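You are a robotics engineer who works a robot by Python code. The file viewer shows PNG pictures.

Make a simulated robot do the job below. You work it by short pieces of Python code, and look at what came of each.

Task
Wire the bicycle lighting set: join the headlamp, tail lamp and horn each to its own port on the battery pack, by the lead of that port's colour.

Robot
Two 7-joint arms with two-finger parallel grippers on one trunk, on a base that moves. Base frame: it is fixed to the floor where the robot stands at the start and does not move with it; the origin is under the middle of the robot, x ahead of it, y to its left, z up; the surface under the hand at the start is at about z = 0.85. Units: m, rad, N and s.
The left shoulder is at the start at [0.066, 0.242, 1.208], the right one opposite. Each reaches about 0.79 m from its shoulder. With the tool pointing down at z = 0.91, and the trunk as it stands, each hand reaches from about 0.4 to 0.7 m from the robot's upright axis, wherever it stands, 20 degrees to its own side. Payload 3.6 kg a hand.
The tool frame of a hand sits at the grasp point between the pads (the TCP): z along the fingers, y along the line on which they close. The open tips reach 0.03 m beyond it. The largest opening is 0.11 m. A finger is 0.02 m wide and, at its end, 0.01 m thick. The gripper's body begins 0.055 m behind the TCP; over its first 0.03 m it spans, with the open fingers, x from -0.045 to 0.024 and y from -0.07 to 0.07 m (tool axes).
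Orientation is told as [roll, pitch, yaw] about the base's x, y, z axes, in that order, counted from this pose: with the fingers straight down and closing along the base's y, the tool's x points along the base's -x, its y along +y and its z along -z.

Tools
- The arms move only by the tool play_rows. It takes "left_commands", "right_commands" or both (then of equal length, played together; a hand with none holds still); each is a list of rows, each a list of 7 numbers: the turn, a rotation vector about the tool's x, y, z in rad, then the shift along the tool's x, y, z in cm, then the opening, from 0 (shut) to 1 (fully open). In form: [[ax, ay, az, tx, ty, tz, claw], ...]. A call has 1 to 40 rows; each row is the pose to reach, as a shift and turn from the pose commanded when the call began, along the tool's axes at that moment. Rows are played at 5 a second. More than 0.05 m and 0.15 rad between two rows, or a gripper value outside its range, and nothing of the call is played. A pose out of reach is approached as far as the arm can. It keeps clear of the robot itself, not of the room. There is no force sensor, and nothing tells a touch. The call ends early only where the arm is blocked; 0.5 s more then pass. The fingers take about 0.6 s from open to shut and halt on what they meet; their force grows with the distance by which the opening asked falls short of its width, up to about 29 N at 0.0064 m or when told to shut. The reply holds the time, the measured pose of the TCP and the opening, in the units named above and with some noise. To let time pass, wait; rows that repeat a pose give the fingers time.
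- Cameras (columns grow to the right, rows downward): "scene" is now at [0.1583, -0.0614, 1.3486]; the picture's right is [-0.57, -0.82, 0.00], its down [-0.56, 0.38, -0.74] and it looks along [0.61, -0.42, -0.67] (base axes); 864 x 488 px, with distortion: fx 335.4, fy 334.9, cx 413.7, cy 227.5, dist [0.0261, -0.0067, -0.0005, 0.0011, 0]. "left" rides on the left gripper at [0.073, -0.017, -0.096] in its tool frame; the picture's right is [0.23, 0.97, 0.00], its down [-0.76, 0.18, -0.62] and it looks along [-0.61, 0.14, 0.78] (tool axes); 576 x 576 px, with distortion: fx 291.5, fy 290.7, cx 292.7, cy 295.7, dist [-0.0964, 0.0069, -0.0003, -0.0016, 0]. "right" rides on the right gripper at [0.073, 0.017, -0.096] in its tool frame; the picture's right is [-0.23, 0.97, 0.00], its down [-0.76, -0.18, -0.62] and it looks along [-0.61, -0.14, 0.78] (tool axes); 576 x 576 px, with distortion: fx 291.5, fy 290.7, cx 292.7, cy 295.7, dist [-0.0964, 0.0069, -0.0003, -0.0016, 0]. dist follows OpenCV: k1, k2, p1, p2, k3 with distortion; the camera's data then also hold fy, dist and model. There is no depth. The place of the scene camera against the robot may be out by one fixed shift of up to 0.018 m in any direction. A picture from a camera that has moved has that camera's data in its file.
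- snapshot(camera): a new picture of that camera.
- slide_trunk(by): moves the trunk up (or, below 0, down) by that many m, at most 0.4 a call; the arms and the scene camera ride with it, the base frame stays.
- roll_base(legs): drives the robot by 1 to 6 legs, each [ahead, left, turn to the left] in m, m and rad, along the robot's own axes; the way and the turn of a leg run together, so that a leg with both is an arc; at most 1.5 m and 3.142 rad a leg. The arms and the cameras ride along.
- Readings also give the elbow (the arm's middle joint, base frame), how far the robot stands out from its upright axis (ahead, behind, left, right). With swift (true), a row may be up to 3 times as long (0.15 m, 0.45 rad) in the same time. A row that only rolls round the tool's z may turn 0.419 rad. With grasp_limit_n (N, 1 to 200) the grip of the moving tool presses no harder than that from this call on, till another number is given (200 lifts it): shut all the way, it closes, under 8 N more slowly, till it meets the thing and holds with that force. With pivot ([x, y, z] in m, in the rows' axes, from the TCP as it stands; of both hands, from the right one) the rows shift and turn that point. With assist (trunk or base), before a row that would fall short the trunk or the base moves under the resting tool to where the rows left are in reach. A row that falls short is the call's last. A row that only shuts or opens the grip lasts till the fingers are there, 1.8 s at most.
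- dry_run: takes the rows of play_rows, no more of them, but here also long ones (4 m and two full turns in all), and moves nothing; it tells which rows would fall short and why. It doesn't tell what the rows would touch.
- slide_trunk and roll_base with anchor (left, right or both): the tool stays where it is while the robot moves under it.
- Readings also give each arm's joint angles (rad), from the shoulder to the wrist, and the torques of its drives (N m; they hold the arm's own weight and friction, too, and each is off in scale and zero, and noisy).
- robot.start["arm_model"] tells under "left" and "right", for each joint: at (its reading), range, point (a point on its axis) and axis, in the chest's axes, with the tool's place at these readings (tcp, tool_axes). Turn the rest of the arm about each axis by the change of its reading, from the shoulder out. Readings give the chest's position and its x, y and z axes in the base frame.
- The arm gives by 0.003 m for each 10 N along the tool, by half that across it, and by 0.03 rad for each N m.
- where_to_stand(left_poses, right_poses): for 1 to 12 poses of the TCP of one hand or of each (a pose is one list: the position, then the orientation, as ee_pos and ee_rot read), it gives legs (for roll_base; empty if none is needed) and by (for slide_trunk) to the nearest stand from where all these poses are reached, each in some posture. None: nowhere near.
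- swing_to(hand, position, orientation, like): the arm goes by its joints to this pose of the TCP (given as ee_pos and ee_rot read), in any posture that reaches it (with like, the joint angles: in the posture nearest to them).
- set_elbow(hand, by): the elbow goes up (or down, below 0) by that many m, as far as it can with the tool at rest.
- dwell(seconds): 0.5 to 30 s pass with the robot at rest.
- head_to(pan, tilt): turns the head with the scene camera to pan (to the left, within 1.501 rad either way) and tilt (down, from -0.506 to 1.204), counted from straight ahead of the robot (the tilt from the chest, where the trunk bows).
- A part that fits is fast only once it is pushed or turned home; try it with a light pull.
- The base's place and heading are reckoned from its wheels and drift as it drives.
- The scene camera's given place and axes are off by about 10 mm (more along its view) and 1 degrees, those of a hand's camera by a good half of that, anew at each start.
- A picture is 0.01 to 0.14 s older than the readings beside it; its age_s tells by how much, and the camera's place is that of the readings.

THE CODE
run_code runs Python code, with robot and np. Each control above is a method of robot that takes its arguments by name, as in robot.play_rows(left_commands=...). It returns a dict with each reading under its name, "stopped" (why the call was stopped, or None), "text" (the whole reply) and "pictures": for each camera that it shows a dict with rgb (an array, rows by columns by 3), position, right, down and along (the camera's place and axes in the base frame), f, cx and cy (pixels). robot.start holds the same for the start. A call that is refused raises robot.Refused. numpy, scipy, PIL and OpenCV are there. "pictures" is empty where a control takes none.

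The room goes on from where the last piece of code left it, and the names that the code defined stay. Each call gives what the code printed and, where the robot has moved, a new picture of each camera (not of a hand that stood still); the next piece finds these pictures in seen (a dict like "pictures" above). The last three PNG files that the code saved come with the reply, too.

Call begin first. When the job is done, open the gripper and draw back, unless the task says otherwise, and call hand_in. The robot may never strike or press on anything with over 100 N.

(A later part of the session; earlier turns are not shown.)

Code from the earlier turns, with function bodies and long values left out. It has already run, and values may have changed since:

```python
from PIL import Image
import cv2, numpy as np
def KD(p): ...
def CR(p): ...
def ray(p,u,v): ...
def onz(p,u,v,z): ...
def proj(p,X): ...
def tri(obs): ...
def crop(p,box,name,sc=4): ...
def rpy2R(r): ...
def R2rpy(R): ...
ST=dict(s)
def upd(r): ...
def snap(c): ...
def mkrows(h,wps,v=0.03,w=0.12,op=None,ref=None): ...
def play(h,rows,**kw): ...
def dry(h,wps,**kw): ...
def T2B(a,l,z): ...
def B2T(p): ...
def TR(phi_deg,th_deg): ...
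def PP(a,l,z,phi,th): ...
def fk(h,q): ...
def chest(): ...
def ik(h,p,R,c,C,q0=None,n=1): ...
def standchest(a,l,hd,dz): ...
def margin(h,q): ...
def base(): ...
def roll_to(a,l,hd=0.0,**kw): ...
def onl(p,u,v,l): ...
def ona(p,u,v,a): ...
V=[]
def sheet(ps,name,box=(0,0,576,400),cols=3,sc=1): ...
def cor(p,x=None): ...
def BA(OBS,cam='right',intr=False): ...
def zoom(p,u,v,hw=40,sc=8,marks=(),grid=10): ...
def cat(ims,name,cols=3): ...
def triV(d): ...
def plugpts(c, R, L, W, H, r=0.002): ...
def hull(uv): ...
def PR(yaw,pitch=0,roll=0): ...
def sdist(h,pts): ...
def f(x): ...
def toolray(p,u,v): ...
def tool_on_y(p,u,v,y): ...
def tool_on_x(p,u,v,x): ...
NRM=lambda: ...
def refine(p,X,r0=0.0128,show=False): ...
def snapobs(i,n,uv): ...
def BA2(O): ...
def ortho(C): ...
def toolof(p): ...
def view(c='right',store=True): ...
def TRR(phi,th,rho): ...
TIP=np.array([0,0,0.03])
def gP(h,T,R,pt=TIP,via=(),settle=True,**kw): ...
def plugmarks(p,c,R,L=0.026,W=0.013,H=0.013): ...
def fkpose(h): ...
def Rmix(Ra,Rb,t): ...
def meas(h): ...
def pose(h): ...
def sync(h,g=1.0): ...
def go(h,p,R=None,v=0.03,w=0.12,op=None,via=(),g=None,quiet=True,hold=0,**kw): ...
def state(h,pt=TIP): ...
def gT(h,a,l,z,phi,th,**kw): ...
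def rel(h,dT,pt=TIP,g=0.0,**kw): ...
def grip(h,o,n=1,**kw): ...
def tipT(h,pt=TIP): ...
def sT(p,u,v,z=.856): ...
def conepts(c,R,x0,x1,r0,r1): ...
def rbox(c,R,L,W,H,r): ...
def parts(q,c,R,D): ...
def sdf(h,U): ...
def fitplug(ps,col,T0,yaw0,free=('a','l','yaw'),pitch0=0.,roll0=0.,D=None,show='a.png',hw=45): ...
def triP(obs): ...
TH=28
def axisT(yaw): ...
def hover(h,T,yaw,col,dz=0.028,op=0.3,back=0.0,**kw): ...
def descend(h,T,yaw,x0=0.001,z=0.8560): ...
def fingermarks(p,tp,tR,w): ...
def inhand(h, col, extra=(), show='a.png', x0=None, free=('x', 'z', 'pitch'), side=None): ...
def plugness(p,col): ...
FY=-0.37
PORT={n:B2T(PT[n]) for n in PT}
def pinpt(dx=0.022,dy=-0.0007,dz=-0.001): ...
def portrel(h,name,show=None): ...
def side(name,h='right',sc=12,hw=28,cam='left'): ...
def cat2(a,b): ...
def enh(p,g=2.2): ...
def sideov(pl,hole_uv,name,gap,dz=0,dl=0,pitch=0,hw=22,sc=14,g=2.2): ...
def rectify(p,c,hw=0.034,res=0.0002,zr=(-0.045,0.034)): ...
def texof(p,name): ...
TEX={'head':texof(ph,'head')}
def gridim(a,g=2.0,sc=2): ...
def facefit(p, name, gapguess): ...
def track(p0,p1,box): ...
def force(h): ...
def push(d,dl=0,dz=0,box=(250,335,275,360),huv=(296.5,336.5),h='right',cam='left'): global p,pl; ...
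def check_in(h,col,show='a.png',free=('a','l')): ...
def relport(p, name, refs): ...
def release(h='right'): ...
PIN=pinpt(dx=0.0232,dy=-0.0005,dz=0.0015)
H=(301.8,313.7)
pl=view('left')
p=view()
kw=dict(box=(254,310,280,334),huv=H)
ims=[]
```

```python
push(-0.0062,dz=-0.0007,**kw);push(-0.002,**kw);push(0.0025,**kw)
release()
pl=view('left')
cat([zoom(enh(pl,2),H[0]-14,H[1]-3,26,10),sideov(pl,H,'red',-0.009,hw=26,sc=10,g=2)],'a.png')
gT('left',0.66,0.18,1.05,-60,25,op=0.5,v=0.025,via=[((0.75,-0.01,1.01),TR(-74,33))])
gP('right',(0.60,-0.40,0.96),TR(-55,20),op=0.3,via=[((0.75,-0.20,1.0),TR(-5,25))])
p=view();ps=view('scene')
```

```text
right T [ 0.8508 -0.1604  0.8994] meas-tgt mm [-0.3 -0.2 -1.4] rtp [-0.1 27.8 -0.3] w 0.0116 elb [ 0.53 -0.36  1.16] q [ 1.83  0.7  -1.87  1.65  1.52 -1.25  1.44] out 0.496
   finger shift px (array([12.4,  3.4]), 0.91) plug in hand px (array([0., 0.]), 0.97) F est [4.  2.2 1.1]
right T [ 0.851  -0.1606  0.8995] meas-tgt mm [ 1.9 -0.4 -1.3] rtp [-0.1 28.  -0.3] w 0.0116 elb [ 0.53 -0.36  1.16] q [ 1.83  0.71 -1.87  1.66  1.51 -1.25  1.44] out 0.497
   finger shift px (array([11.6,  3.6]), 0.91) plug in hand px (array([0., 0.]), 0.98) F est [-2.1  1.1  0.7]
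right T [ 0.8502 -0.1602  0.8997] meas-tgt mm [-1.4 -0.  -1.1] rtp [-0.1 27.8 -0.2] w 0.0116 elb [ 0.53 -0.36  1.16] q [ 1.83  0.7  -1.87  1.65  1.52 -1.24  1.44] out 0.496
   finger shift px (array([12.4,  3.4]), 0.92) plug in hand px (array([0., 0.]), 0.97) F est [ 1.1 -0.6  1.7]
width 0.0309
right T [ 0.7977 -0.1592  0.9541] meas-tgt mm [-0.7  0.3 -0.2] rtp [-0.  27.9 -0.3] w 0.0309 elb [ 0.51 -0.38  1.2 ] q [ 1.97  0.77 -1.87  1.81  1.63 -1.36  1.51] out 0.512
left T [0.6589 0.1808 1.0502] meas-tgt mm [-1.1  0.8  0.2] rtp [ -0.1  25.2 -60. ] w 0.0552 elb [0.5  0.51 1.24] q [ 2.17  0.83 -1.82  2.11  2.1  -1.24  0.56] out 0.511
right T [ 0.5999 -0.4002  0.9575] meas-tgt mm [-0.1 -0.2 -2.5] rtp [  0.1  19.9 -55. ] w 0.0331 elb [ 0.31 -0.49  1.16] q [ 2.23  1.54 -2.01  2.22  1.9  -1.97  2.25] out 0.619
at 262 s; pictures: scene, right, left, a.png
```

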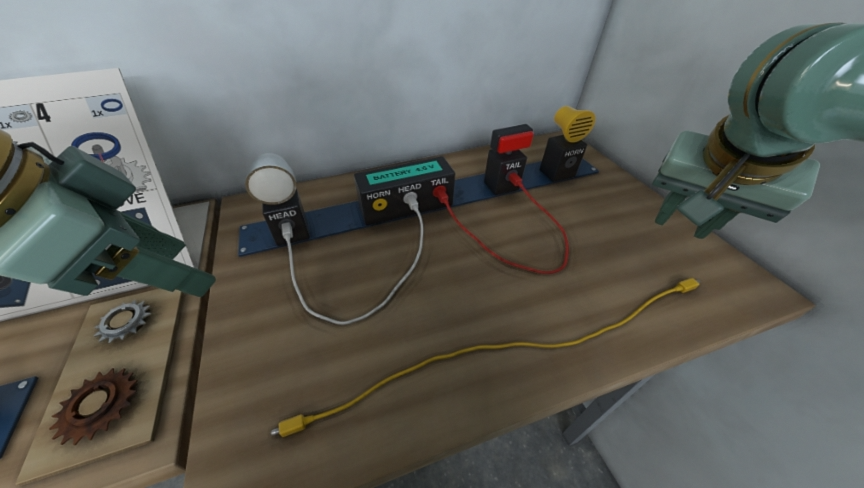

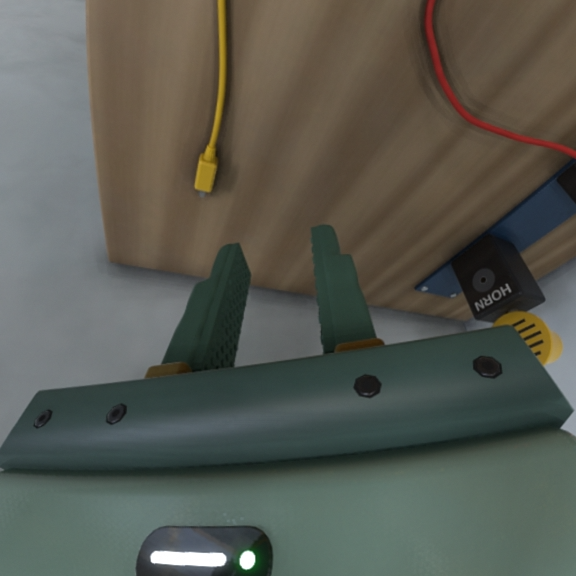

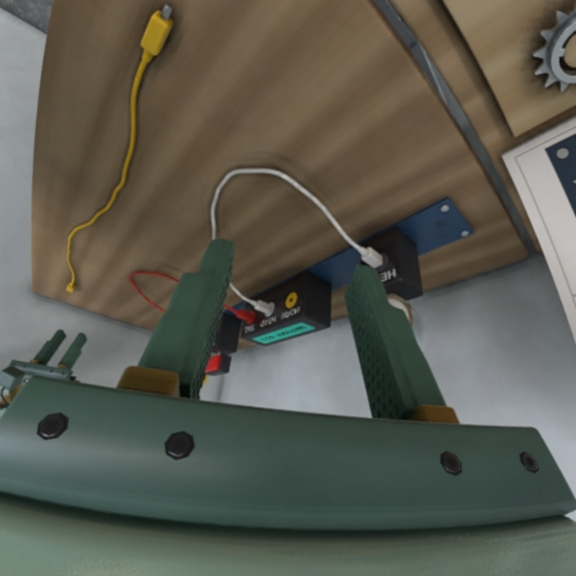

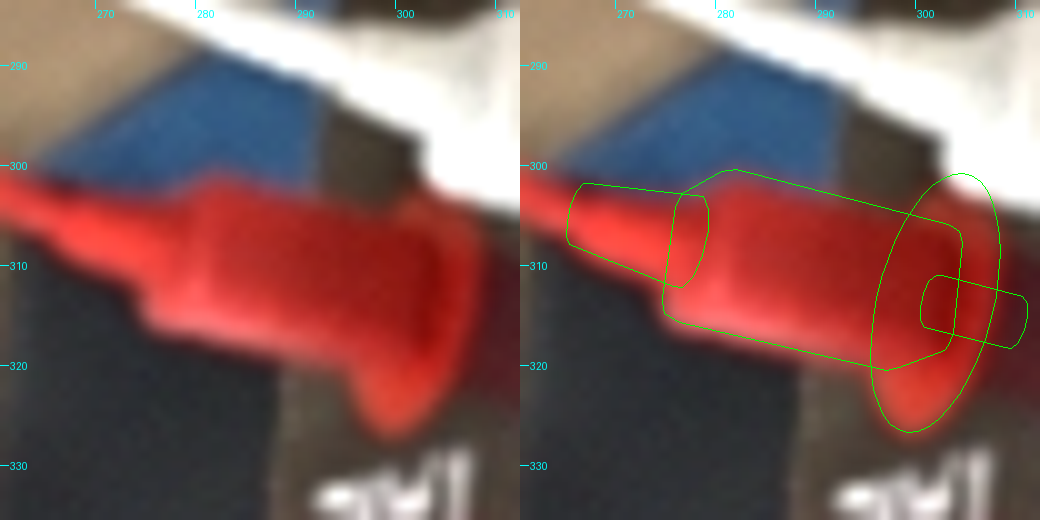

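```python
print('table edge at wall',[B2T(onz(cor(p),*uv,.85)) for uv in[(111,262),(280,291),(400,311)]],ST['robot x, y, heading'],B2T([*ST['robot x, y, heading'][:2],0]))
o=fitplug([p],'yellow',B2T(onz(cor(p),206,173,.8565)),-88,show='b.png')
Rg=TR(o[1],TH)
dry('right',[(T2B(*o[0])+[0,0,.05]-Rg@TIP,Rg),(T2B(*o[0])-Rg@TIP,Rg)])
c_,C_=chest()
e,q,el=ik('right',T2B(*o[0])-Rg@TIP,Rg,c_,C_,np.array(ST['right_joint angles']))[0];print(e,q,B2T(el))
```

```text
table edge at wall [array([ 0.4842, -0.5815,  0.85  ]), array([ 0.6763, -0.5861,  0.85  ]), array([ 0.8768, -0.589 ,  0.85  ])] [0.21, -0.005, -0.333] [0.2007 0.0619 0.    ]
yellow T [ 0.5609 -0.4387  0.8565] yaw,pitch,roll [-89.9   0.    0. ] {} rms 0.158
every row is in reach
1.4947133737281037e-05 [ 2.0047  1.4598 -2.2008  2.1473  1.6298 -1.9101  2.9462] [ 0.3352 -0.4879  1.1492]
at 262 s; pictures: scene, b.png
```

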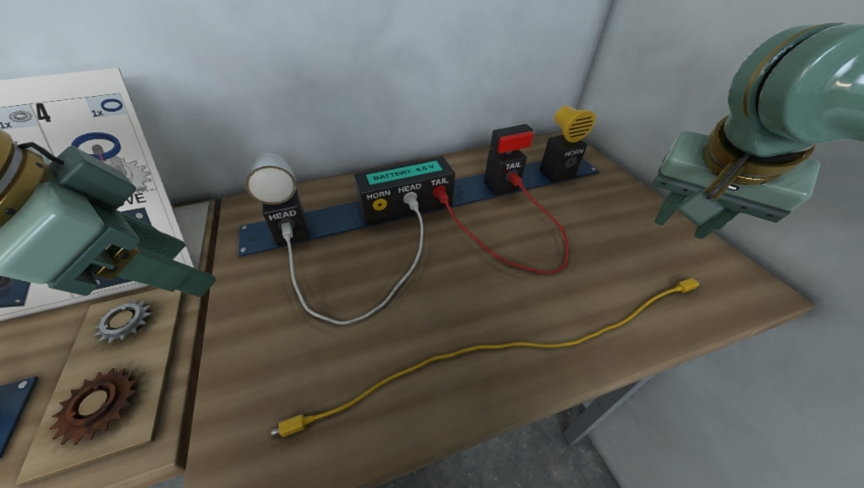

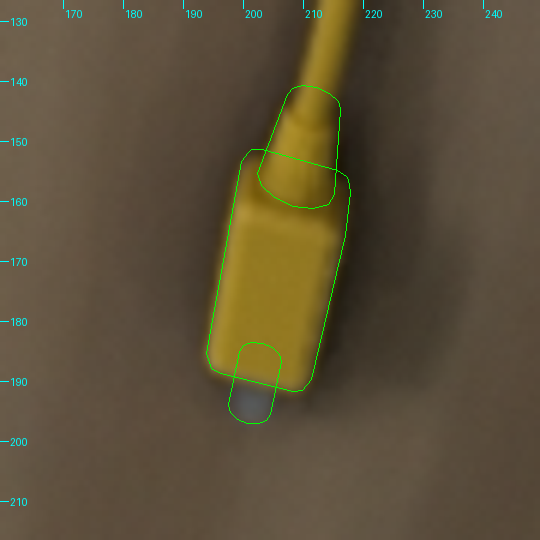

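```python
Tp,yp,Tc=hover('right',o[0],-89,'yellow',v=0.02,w=0.09)
Image.open('a.png').save('b.png')
T=(np.array(Tp)+Tc+o[0])/3
descend('right',(T[0],T[1],.8565),max(yp,-90),x0=0.0005,z=0.8558)
p,o=check_in('right','yellow',free=('a','l','yaw'))
```

```text
right T [ 0.5604 -0.4391  0.8855] meas-tgt mm [-0.5 -0.4  1. ] rtp [  0.4  28.1 -89.2] w 0.0331 elb [ 0.32 -0.49  1.15] q [ 2.03  1.5  -2.12  2.19  1.72 -2.03  2.94] out 0.618
yellow T [ 0.5615 -0.4383  0.8565] yaw,pitch,roll [-92.4   0.    0. ] {} rms 0.242
  in cmd frame [ 0.5619 -0.4371  0.8567] dz of picture pose vs cmd -0.0002
right T [ 0.5619 -0.438   0.8561] meas-tgt mm [0.4 0.5 0.3] rtp [ -0.3  27.9 -89.9] w 0.0331 elb [ 0.34 -0.49  1.15] q [ 1.96  1.46 -2.15  2.14  1.64 -1.92  2.95] out 0.617
yellow T [0.6992 0.0001 0.9   ] yaw,pitch,roll [-2.5  0.   0. ] {} rms 0.303
at 266 s; pictures: scene, right, b.png, a.png
```

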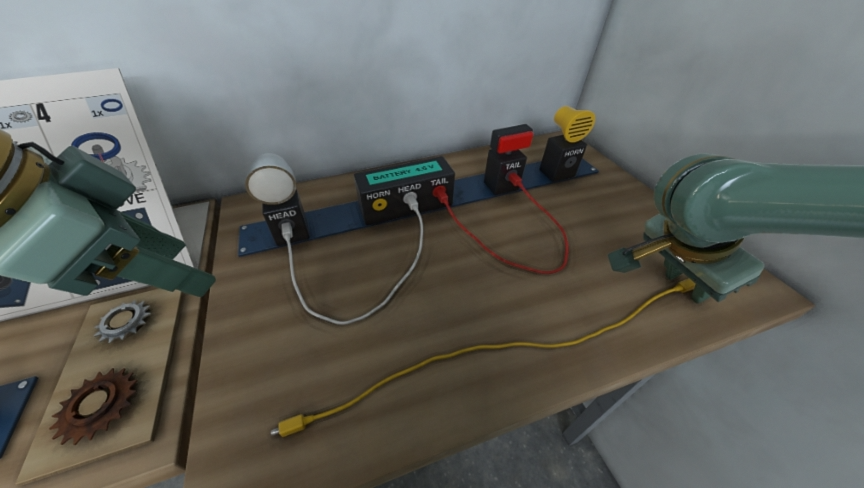

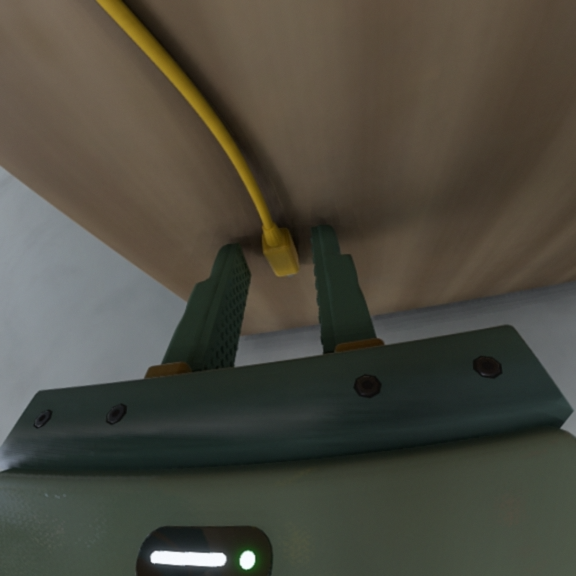

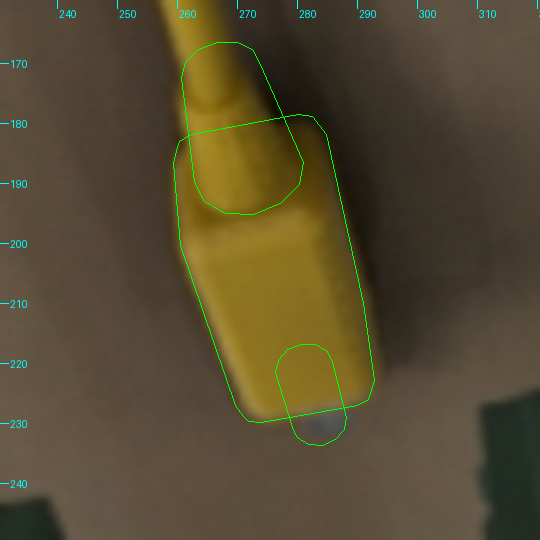

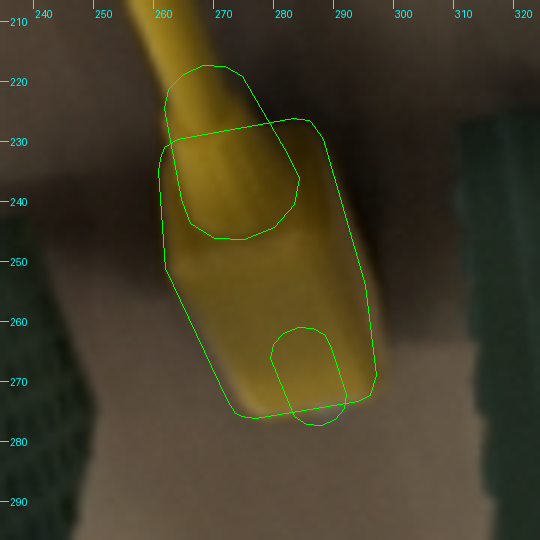

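```python
grip('right',0.0,grasp_limit_n=12); grip('right',0.0,grasp_limit_n=200)
pg0,o=check_in('right','yellow',free=('l','z'))
PIN=pinpt(dx=0.0225,dy=-0.0005,dz=0.0003)
gP('right',(0.62,-0.44,1.09),TR(-50,TH),via=[((0.565,-0.439,0.89),TR(-85,TH))],v=0.015,w=0.08)
ps=view('scene');Image.fromarray(ps['rgb']).save('c.png')
gP('right',(0.76,-0.44,1.02),TR(-10,TH),v=0.015,w=0.08)
gP('right',PORT['horn']+[-0.025,0,0.06],TR(FY,TH),pt=PIN,v=0.012,w=0.08,hold=2)
c1,z1=portrel('right','horn');z1.save('b.png')
Rl=TR(-78,35)
for t in[(0.76,-0.17,0.96),(0.76,-0.19,0.96),(0.745,-0.20,0.96)]: dry('left',[(T2B(0.72,-0.05,1.03),Rl),(T2B(*t),Rl)])
```

```text
width 0.0122
width 0.0121
yellow T [ 0.699  -0.0001  0.9003] yaw,pitch,roll [0. 0. 0.] {} rms 0.291
right T [ 0.6212 -0.4398  1.0904] meas-tgt mm [1.2 0.2 0.4] rtp [ -0.3  28.2 -49.9] w 0.0121 elb [ 0.32 -0.49  1.17] q [ 2.27  1.5  -1.65  2.07  2.2  -2.36  2.19] out 0.615
right T [ 0.7597 -0.4401  1.0194] meas-tgt mm [-0.3 -0.1 -0.6] rtp [-0.2 28.  -9.9] w 0.0121 elb [ 0.38 -0.48  1.18] q [ 1.95  1.32 -1.64  1.62  1.84 -1.5   0.92] out 0.596
right T [ 0.8161 -0.4349  0.9595] meas-tgt mm [ 0.8  0.2 -0.1] rtp [ 0.2 27.9 -0.4] w 0.0121 elb [ 0.41 -0.47  1.16] q [ 1.79  1.24 -1.64  1.46  1.83 -1.26  0.6 ] out 0.587
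port seen [ 0.8403 -0.4356  0.9002] rad 0.0123 inl 0.69 in cmd frame [ 0.8398 -0.4352  0.9006] uv [287.1 216.9]
every row is in reach
left hand would fall short: row 3 (row 3: joint 2 at its end (1 is at the shoulder); short by 0.01 m and 0.0 rad; the last pose is in reach with the trunk moved by -0.05 m; with assist the robot looks for a place from which the rows are in reach)
left hand would fall short: row 3 (row 3: joint 2 at its end (1 is at the shoulder); short by 0.01 m and 0.0 rad; the last pose is in reach with the trunk moved by -0.05 m; with assist the robot looks for a place from which the rows are in reach)
at 277 s; pictures: scene, right, a.png, c.png, b.png
```

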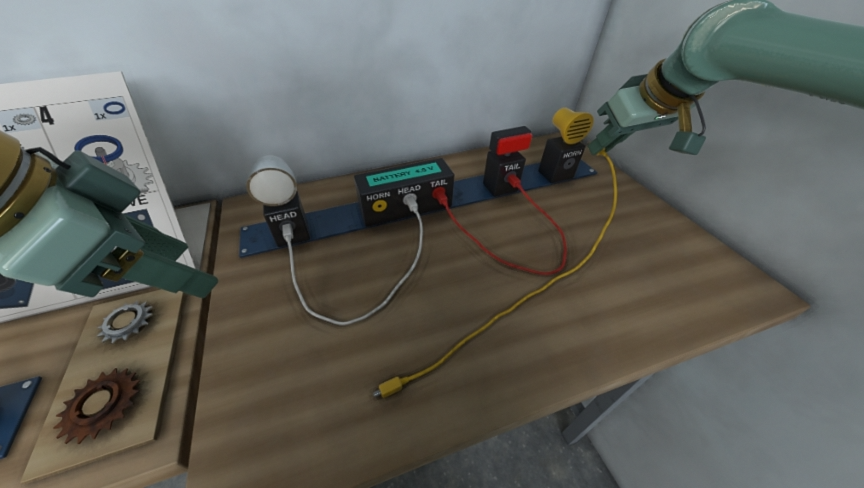

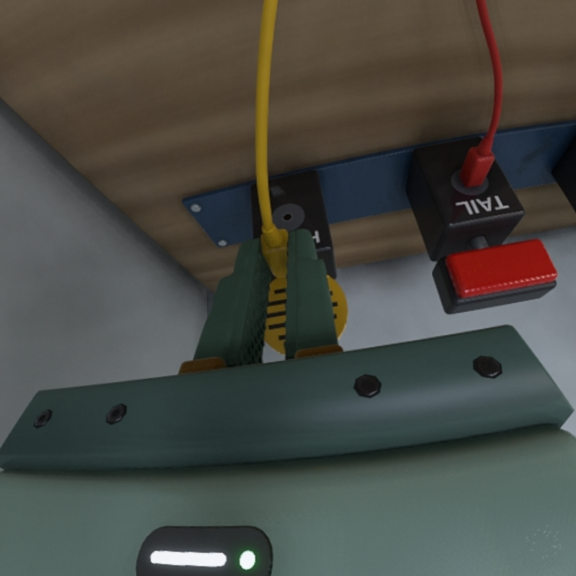

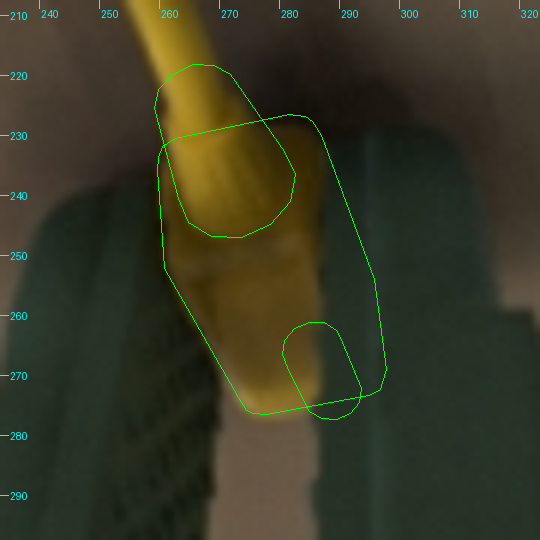

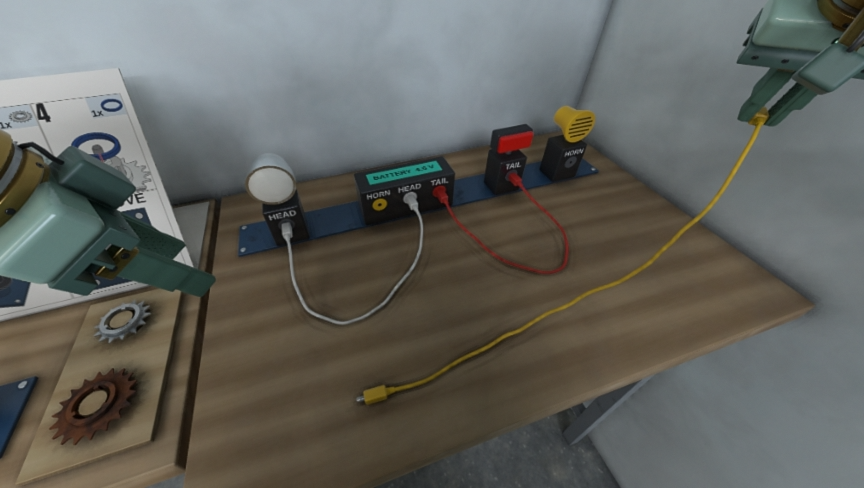

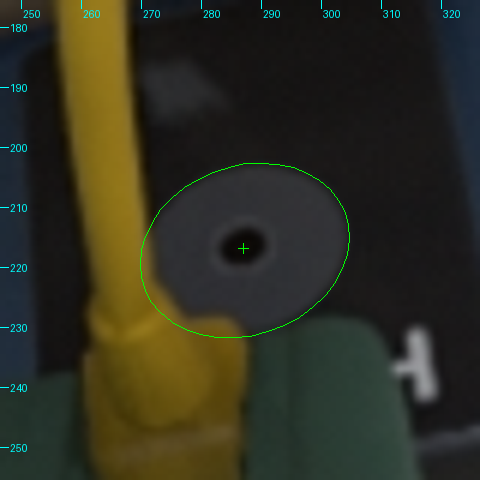

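```python
TEX['horn']=texof(V[9],'horn')
PIN=pinpt(dx=0.023,dy=-0.0005,dz=0.0003)
tg=np.array([0.8402,-0.4352,0.9003])
gP('right',tg+[-0.005,0,0],TR(FY,TH),pt=PIN,via=[(tg+[-0.02,0,0],TR(FY,TH))],v=0.008,g=0.0,hold=2)
gT('left',0.76,-0.168,0.955,-78,35,op=0.5,v=0.02,via=[((0.72,0.0,1.03),TR(-76,35)),((0.745,-0.14,1.0),TR(-78,35))])
pl,c,im=side('horn');im.save('a.png')
p=view();relport(p,'horn',('tail',))
cat([gridim(TEX['horn']),gridim(facefit(p,'horn',0.005))],'b.png')
```

```text
tex horn [ 0.8403 -0.435   0.8991] 0.012457731868878214 0.9791666666666666
right T [ 0.8356 -0.4354  0.9007] meas-tgt mm [ 0.4 -0.2  0.4] rtp [ 0.2 28.  -0.4] w 0.0121 elb [ 0.42 -0.45  1.14] q [ 1.66  1.16 -1.64  1.34  1.76 -1.09  0.52] out 0.577
left T [ 0.7616 -0.1661  0.955 ] meas-tgt mm [ 1.6  1.9 -0. ] rtp [ -0.1  35.1 -77.5] w 0.0552 elb [0.56 0.17 1.13] q [ 1.65 -0.34 -1.58  0.66  2.04 -1.1  -0.12] out 0.577
side: ring [ 0.8403 -0.4319  0.8996] inl 0.27 hole uv [275.4 320.8] map uv [274.6 321.2] px/mm 0.72
  tail shift mm [-0.   -0.44  0.14] rad 12.47 inl 0.81 hole-pin mm [ 4.02 -0.18 -0.25]
at 285 s; pictures: scene, right, left, a.png, b.png
```

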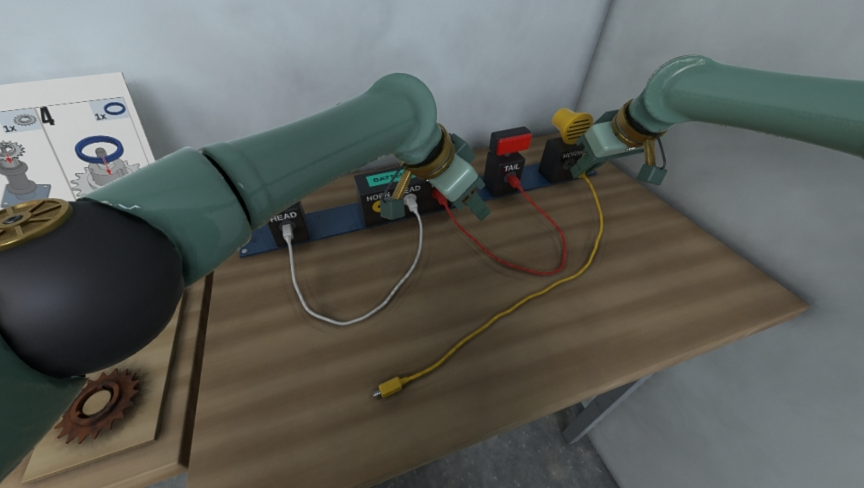

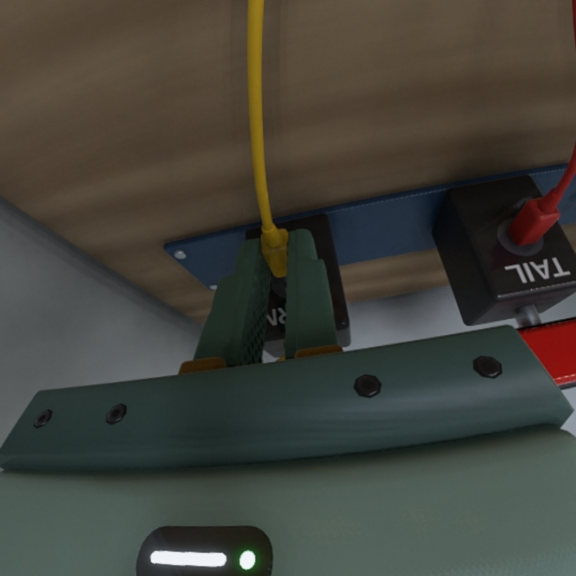

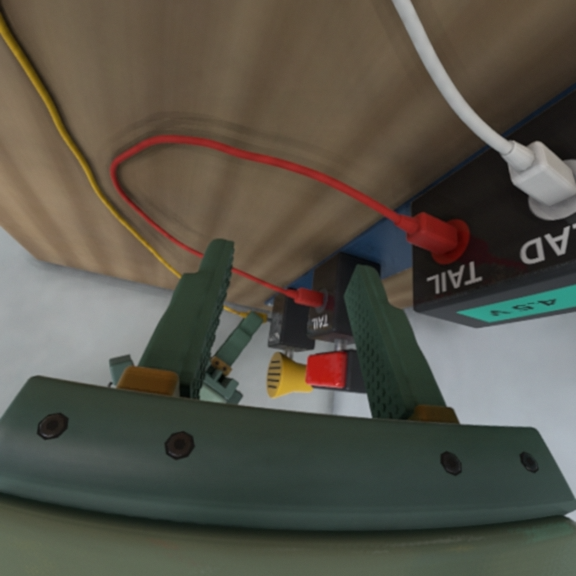

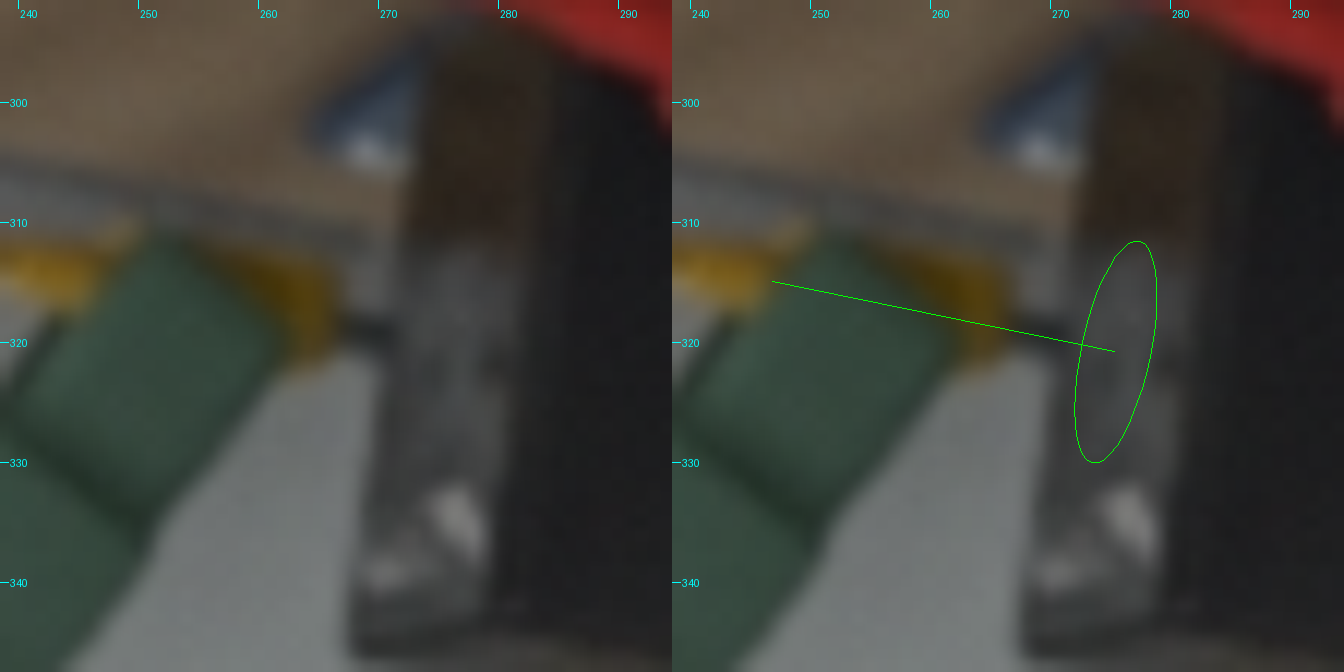

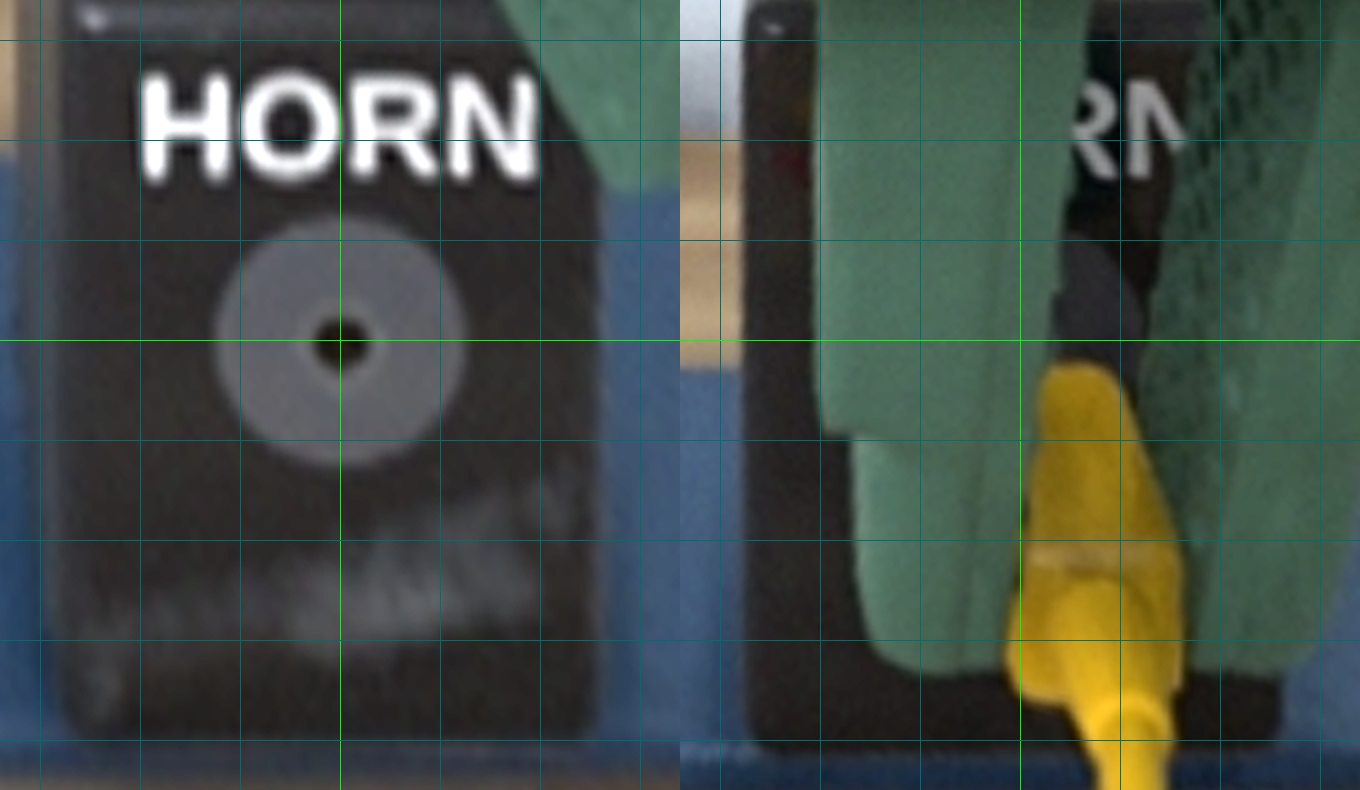

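```python
H=(275.0,321.0)
rel('right',(0.002,0.0003,0.0004),pt=PIN,v=0.002,hold=2)
pls=[view('left',False) for _ in range(4)];pl=dict(pls[0]);pl['rgb']=np.mean([x['rgb'] for x in pls],0).astype(np.uint8)
p=view();relport(p,'horn',('tail',))
cat([zoom(enh(pl,2.5),H[0]-10,H[1]-3,18,18),sideov(pl,H,'horn',0.002,g=2.5,hw=18,sc=18)],'a.png')
cat([gridim(TEX['horn']),gridim(facefit(p,'horn',0.002))],'b.png')
```

```text
right T [ 0.838  -0.4353  0.9002] meas-tgt mm [ 0.8 -0.4 -0.5] rtp [ 0.2 27.9 -0.5] w 0.0121 elb [ 0.43 -0.45  1.14] q [ 1.65  1.15 -1.64  1.33  1.76 -1.09  0.52] out 0.576
  tail shift mm [-0.01 -1.05  0.01] rad 12.51 inl 0.77 hole-pin mm [ 2.55 -0.73 -0.67]
at 285 s; pictures: scene, a.png, b.png
```

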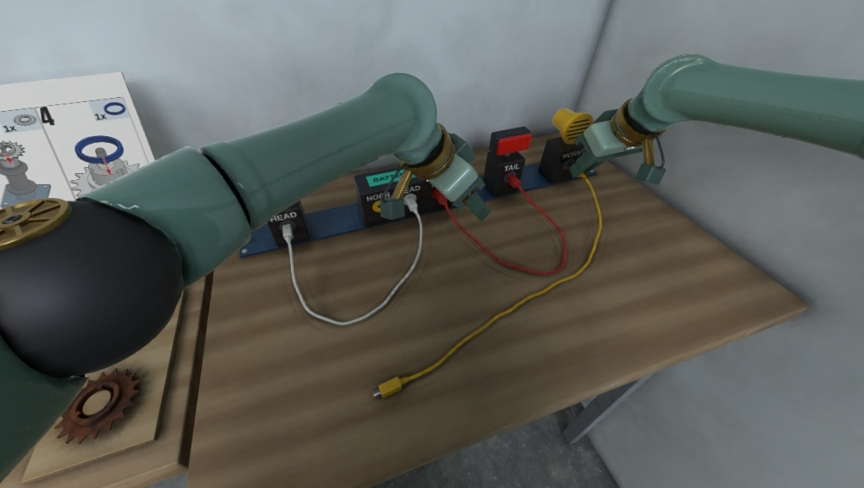

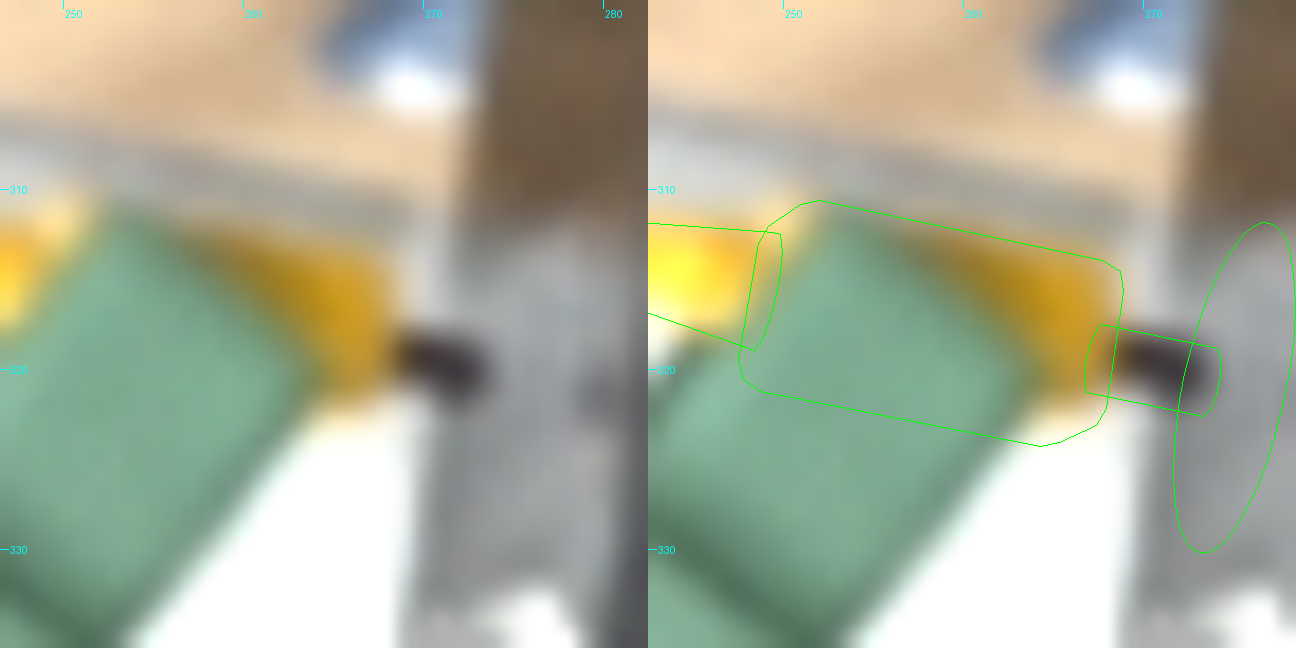

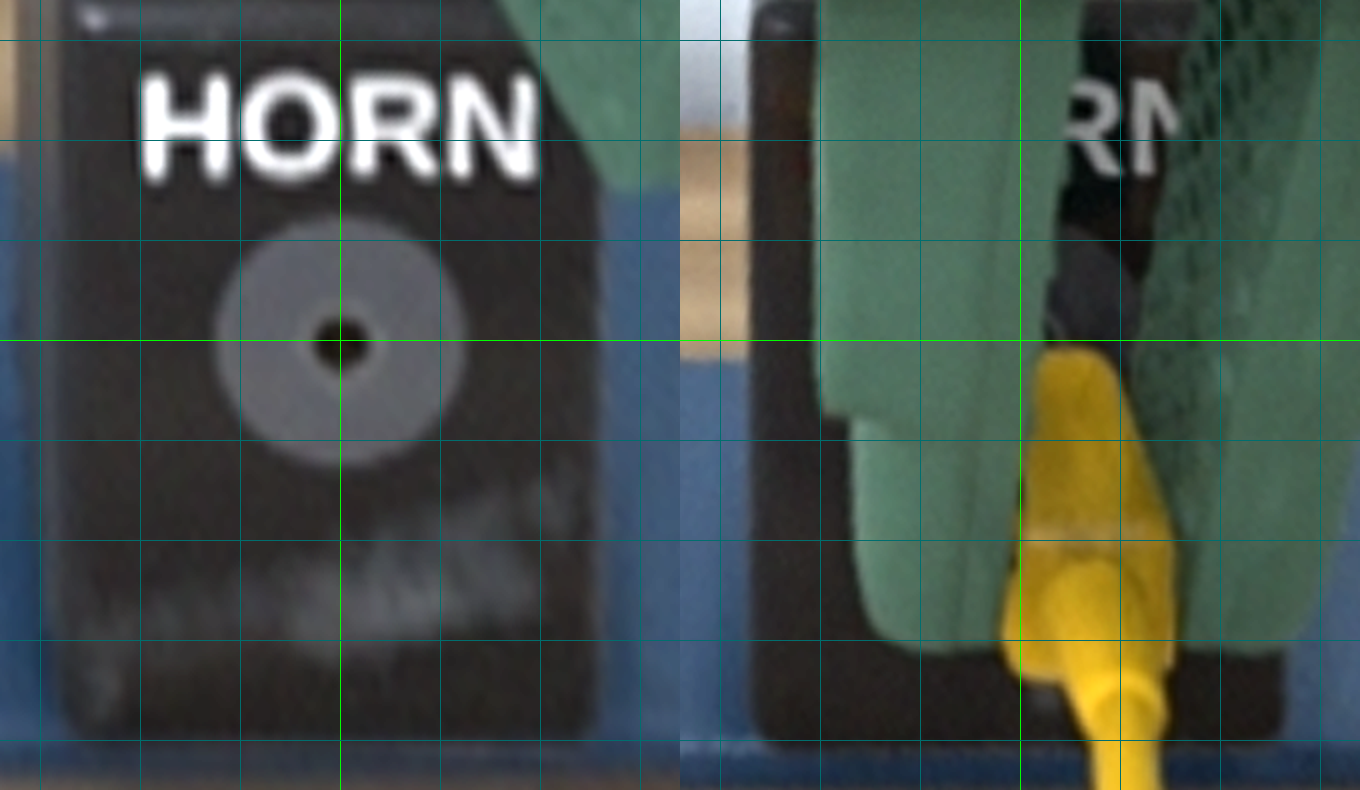

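```python
pl0=pl;pr0=p;J,t0_=force('right');ims=[]
kw=dict(box=(238,316,262,338),huv=H)
push(0.0035,dz=0.0002,**kw);push(0.003,**kw);push(0.0025,**kw)
cat(ims,'a.png')
```

```text
right T [ 0.8405 -0.4358  0.8999] meas-tgt mm [-0.2 -0.8 -1. ] rtp [ 0.1 27.8 -0.4] w 0.0121 elb [ 0.43 -0.45  1.14] q [ 1.65  1.14 -1.64  1.31  1.77 -1.1   0.51] out 0.575
   finger shift px (array([2.6, 0.4]), 0.99) plug in hand px (array([0., 0.]), 0.99) F est [-0.9  1.4  2.4]
right T [ 0.8422 -0.4356  0.8993] meas-tgt mm [-1.5 -0.6 -1.6] rtp [ 0.2 27.6 -0.5] w 0.0121 elb [ 0.43 -0.45  1.14] q [ 1.65  1.13 -1.64  1.3   1.78 -1.1   0.51] out 0.574
   finger shift px (array([3.6, 0.6]), 0.99) plug in hand px (array([ 0. , -0.2]), 0.99) F est [0.9 0.9 4.4]
right T [ 0.8439 -0.4352  0.8996] meas-tgt mm [-2.3 -0.2 -1.3] rtp [ 0.2 27.6 -0.4] w 0.0121 elb [ 0.43 -0.45  1.14] q [ 1.65  1.12 -1.64  1.29  1.78 -1.1   0.5 ] out 0.572
   finger shift px (array([5.2, 0.6]), 0.99) plug in hand px (array([ 0. , -0.2]), 0.99) F est [ 4.5 -0.4  2.6]
at 289 s; pictures: scene, right, a.png
```

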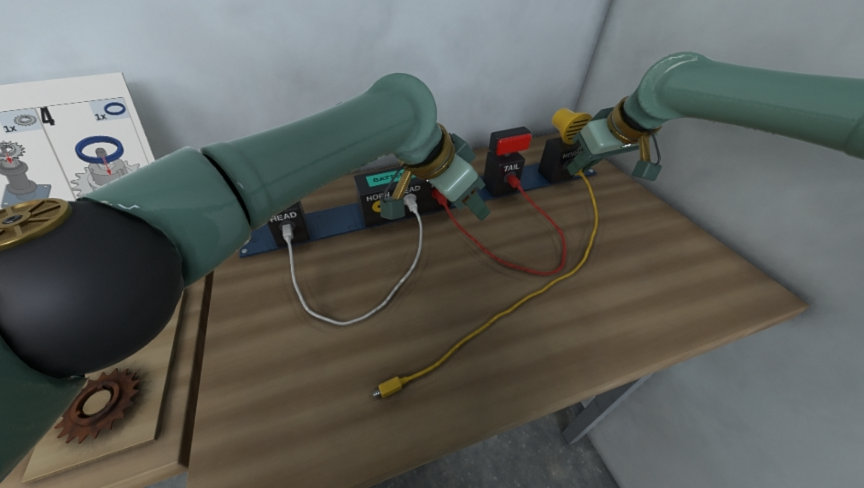

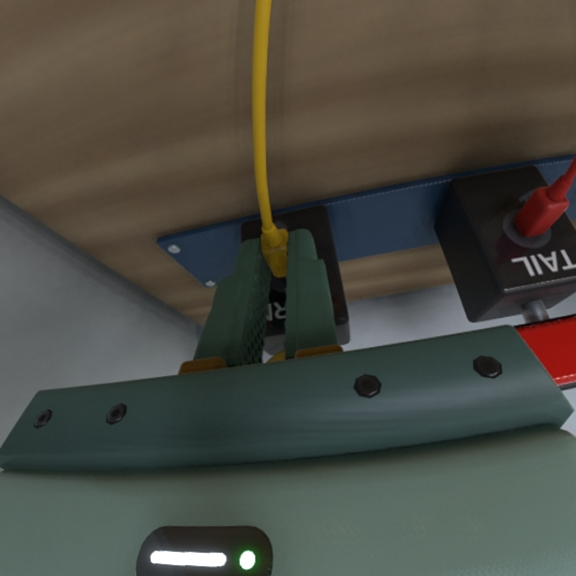

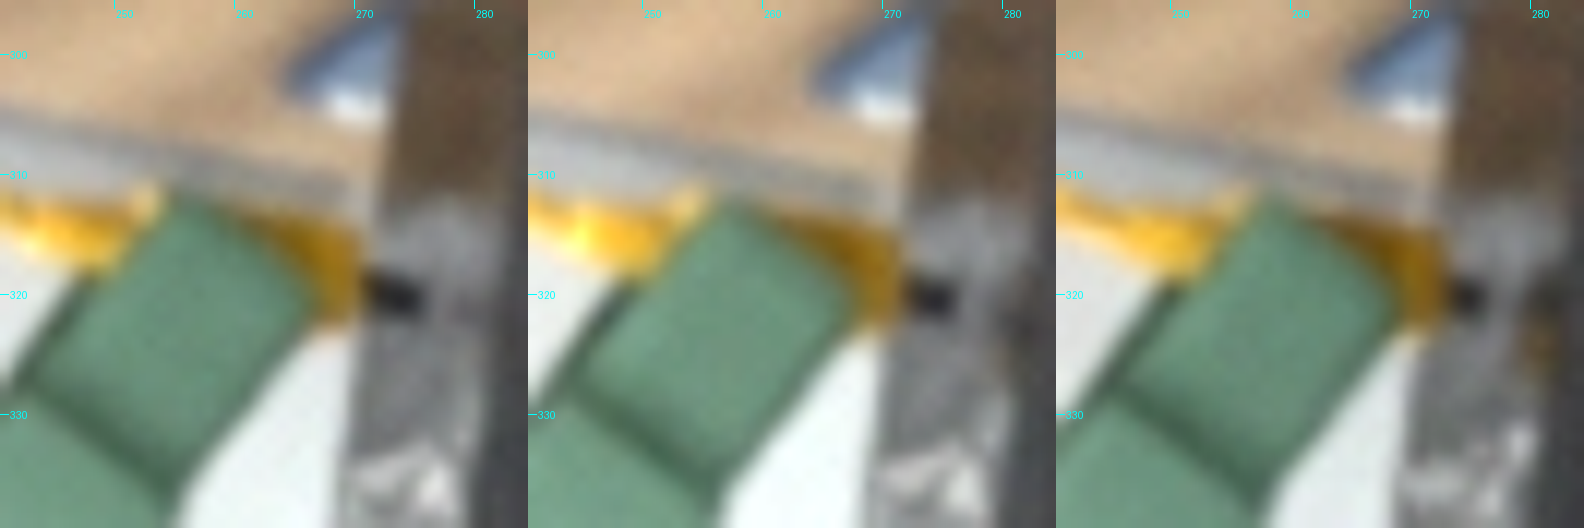

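```python
ims=[]
push(0.003,**kw);push(0.0025,**kw);push(0.002,**kw);push(0.002,**kw)
cat(ims,'c.png',2)
```

```text
right T [ 0.8451 -0.4352  0.9001] meas-tgt mm [-4.1 -0.2 -0.8] rtp [ 0.1 27.3 -0.3] w 0.0121 elb [ 0.44 -0.45  1.14] q [ 1.65  1.11 -1.63  1.27  1.79 -1.11  0.49] out 0.571
   finger shift px (array([6.8, 0.8]), 0.99) plug in hand px (array([0.2, 0. ]), 0.98) F est [ 9.5 -0.9  2.9]
right T [ 0.8487 -0.4358  0.9   ] meas-tgt mm [-3.  -0.8 -0.9] rtp [ 0.1 27.3 -0.4] w 0.0121 elb [ 0.44 -0.45  1.14] q [ 1.65  1.1  -1.63  1.25  1.79 -1.11  0.49] out 0.569
   finger shift px (array([8.8, 1.8]), 0.92) plug in hand px (array([0. , 0.2]), 0.98) F est [8.2 0.5 2.4]
right T [ 0.8506 -0.4346  0.8999] meas-tgt mm [-3.1  0.4 -1. ] rtp [ 0.1 27.3 -0.4] w 0.0121 elb [ 0.44 -0.45  1.14] q [ 1.65  1.09 -1.63  1.25  1.79 -1.11  0.48] out 0.568
   finger shift px (array([9.4, 2. ]), 0.9) plug in hand px (array([0. , 0.2]), 0.98) F est [ 9.2 -0.1  3. ]
right T [ 0.8496 -0.4354  0.9002] meas-tgt mm [-6.1 -0.3 -0.7] rtp [ 0.1 27.  -0.3] w 0.0121 elb [ 0.44 -0.44  1.14] q [ 1.65  1.09 -1.63  1.24  1.8  -1.12  0.48] out 0.568
   finger shift px (array([9.6, 2. ]), 0.9) plug in hand px (array([0. , 0.2]), 0.98) F est [12.2 -0.3  4.9]
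at 294 s; pictures: scene, right, c.png
```

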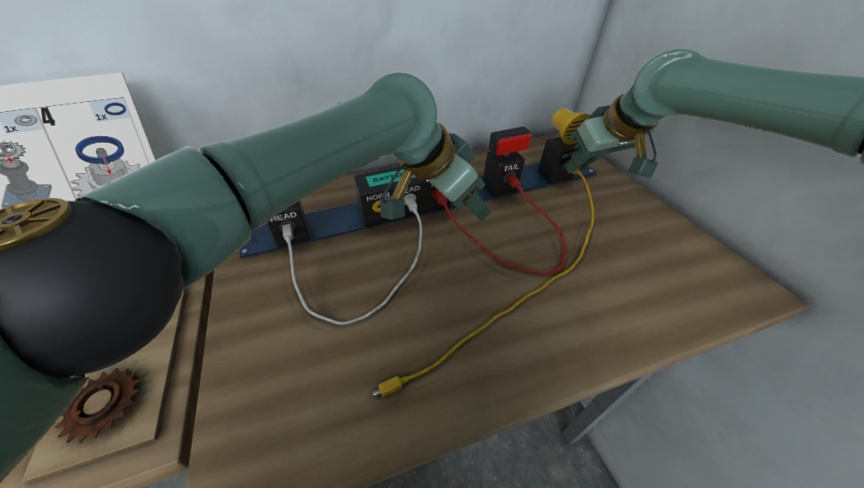

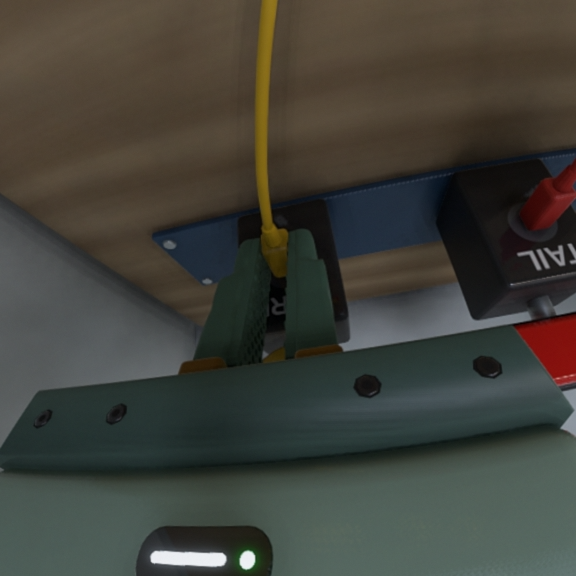

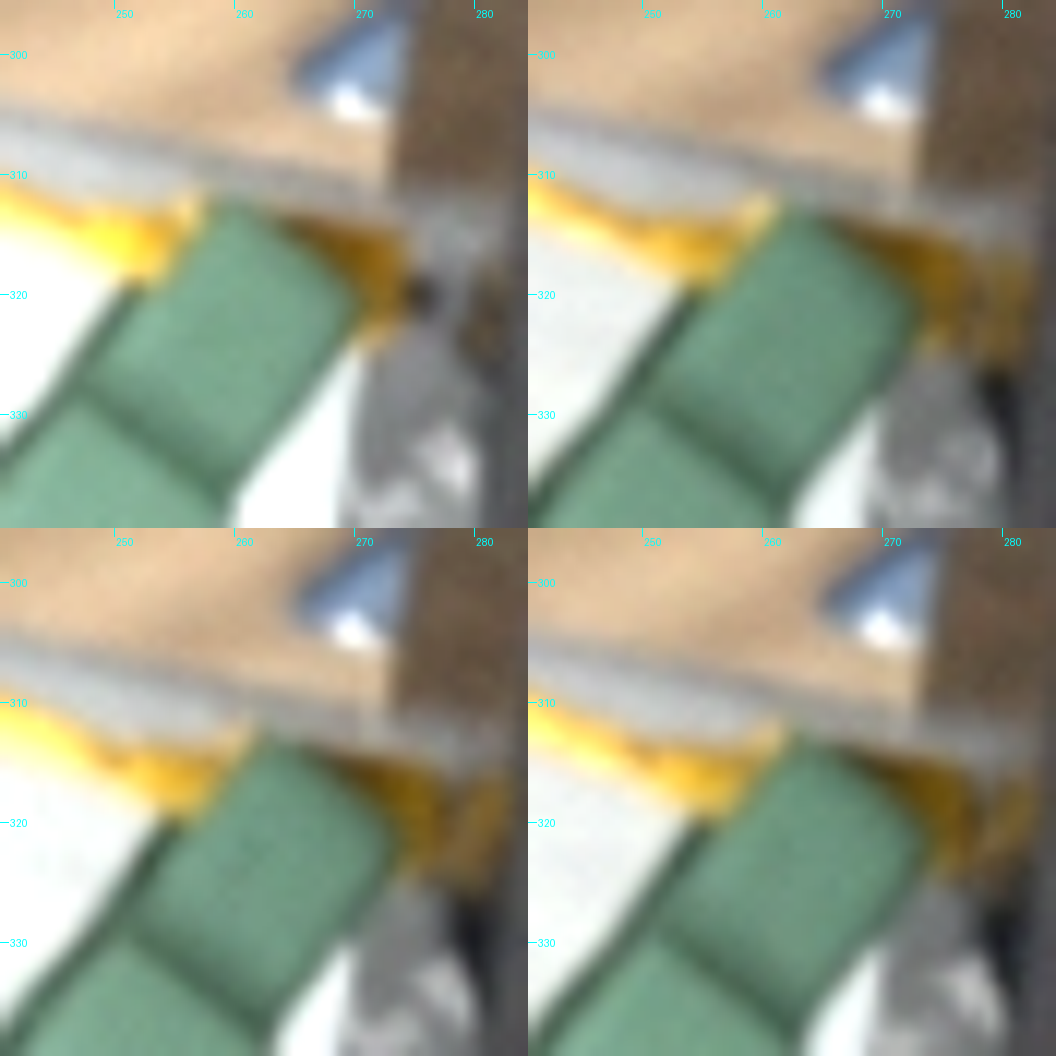

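```python
push(0.0015,**kw);push(-0.0065,dz=-0.0004,**kw);push(-0.002,**kw);push(0.0025,**kw)
release()
pl=view('left')
cat([zoom(enh(pl,2),H[0]-10,H[1]-3,20,13),sideov(pl,H,'horn',-0.009,hw=20,sc=13,g=2)],'a.png')
gT('left',0.66,0.26,1.08,-60,25,op=0.5,v=0.025,via=[((0.745,-0.14,1.02),TR(-78,35))])
gP('right',(0.59,-0.05,0.96),TR(80,20),op=0.3,via=[((0.74,-0.40,1.0),TR(5,25))])
p=view();ps=view('scene')
```

```text
right T [ 0.8505 -0.4347  0.9003] meas-tgt mm [-6.7  0.4 -0.6] rtp [ 0.1 26.8 -0.3] w 0.0121 elb [ 0.44 -0.44  1.14] q [ 1.65  1.09 -1.63  1.23  1.81 -1.13  0.48] out 0.567
   finger shift px (array([10.2,  2. ]), 0.87) plug in hand px (array([0. , 0.2]), 0.98) F est [16.7 -1.1  5.7]
right T [ 0.8501 -0.4342  0.8997] meas-tgt mm [-0.6  0.8 -0.8] rtp [ 0.1 27.5 -0.4] w 0.0121 elb [ 0.44 -0.45  1.14] q [ 1.65  1.1  -1.63  1.26  1.79 -1.11  0.48] out 0.569
   finger shift px (array([8.6, 2.4]), 0.9) plug in hand px (array([0. , 0.2]), 0.98) F est [ 4.4 -0.6  2.6]
right T [ 0.8505 -0.4347  0.9005] meas-tgt mm [ 1.8  0.2 -0. ] rtp [ 0.2 28.1 -0.6] w 0.0121 elb [ 0.44 -0.45  1.14] q [ 1.64  1.11 -1.62  1.27  1.78 -1.1   0.49] out 0.57
   finger shift px (array([8. , 2.4]), 0.9) plug in hand px (array([0. , 0.2]), 0.98) F est [-3.1  1.3  1.4]
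right T [ 0.8506 -0.4342  0.9   ] meas-tgt mm [-0.6  0.8 -0.5] rtp [ 0.1 27.8 -0.4] w 0.0121 elb [ 0.44 -0.45  1.14] q [ 1.64  1.1  -1.62  1.26  1.78 -1.1   0.49] out 0.569
   finger shift px (array([8.6, 2.4]), 0.9) plug in hand px (array([0. , 0.2]), 0.98) F est [0.8 1.3 2.6]
width 0.0308
right T [ 0.7969 -0.4342  0.955 ] meas-tgt mm [-1.3  0.1 -0.2] rtp [ 0.2 27.9 -0.6] w 0.0308 elb [ 0.41 -0.46  1.16] q [ 1.8   1.22 -1.66  1.44  1.82 -1.24  0.59] out 0.586
left T [0.6621 0.2583 1.0812] meas-tgt mm [ 2.1 -1.7  1.2] rtp [  0.1  25.  -60.3] w 0.0552 elb [0.45 0.56 1.23] q [ 2.16  1.05 -1.76  2.08  2.25 -1.41  0.37] out 0.585
right T [ 0.5883 -0.0503  0.9589] meas-tgt mm [-1.7 -0.3 -1.1] rtp [-0.1 19.9 80.1] w 0.0332 elb [ 0.5  -0.4   1.18] q [ 1.84  0.87 -1.64  2.28  2.02 -1.4   0.4 ] out 0.525
at 310 s; pictures: scene, right, left, a.png
```

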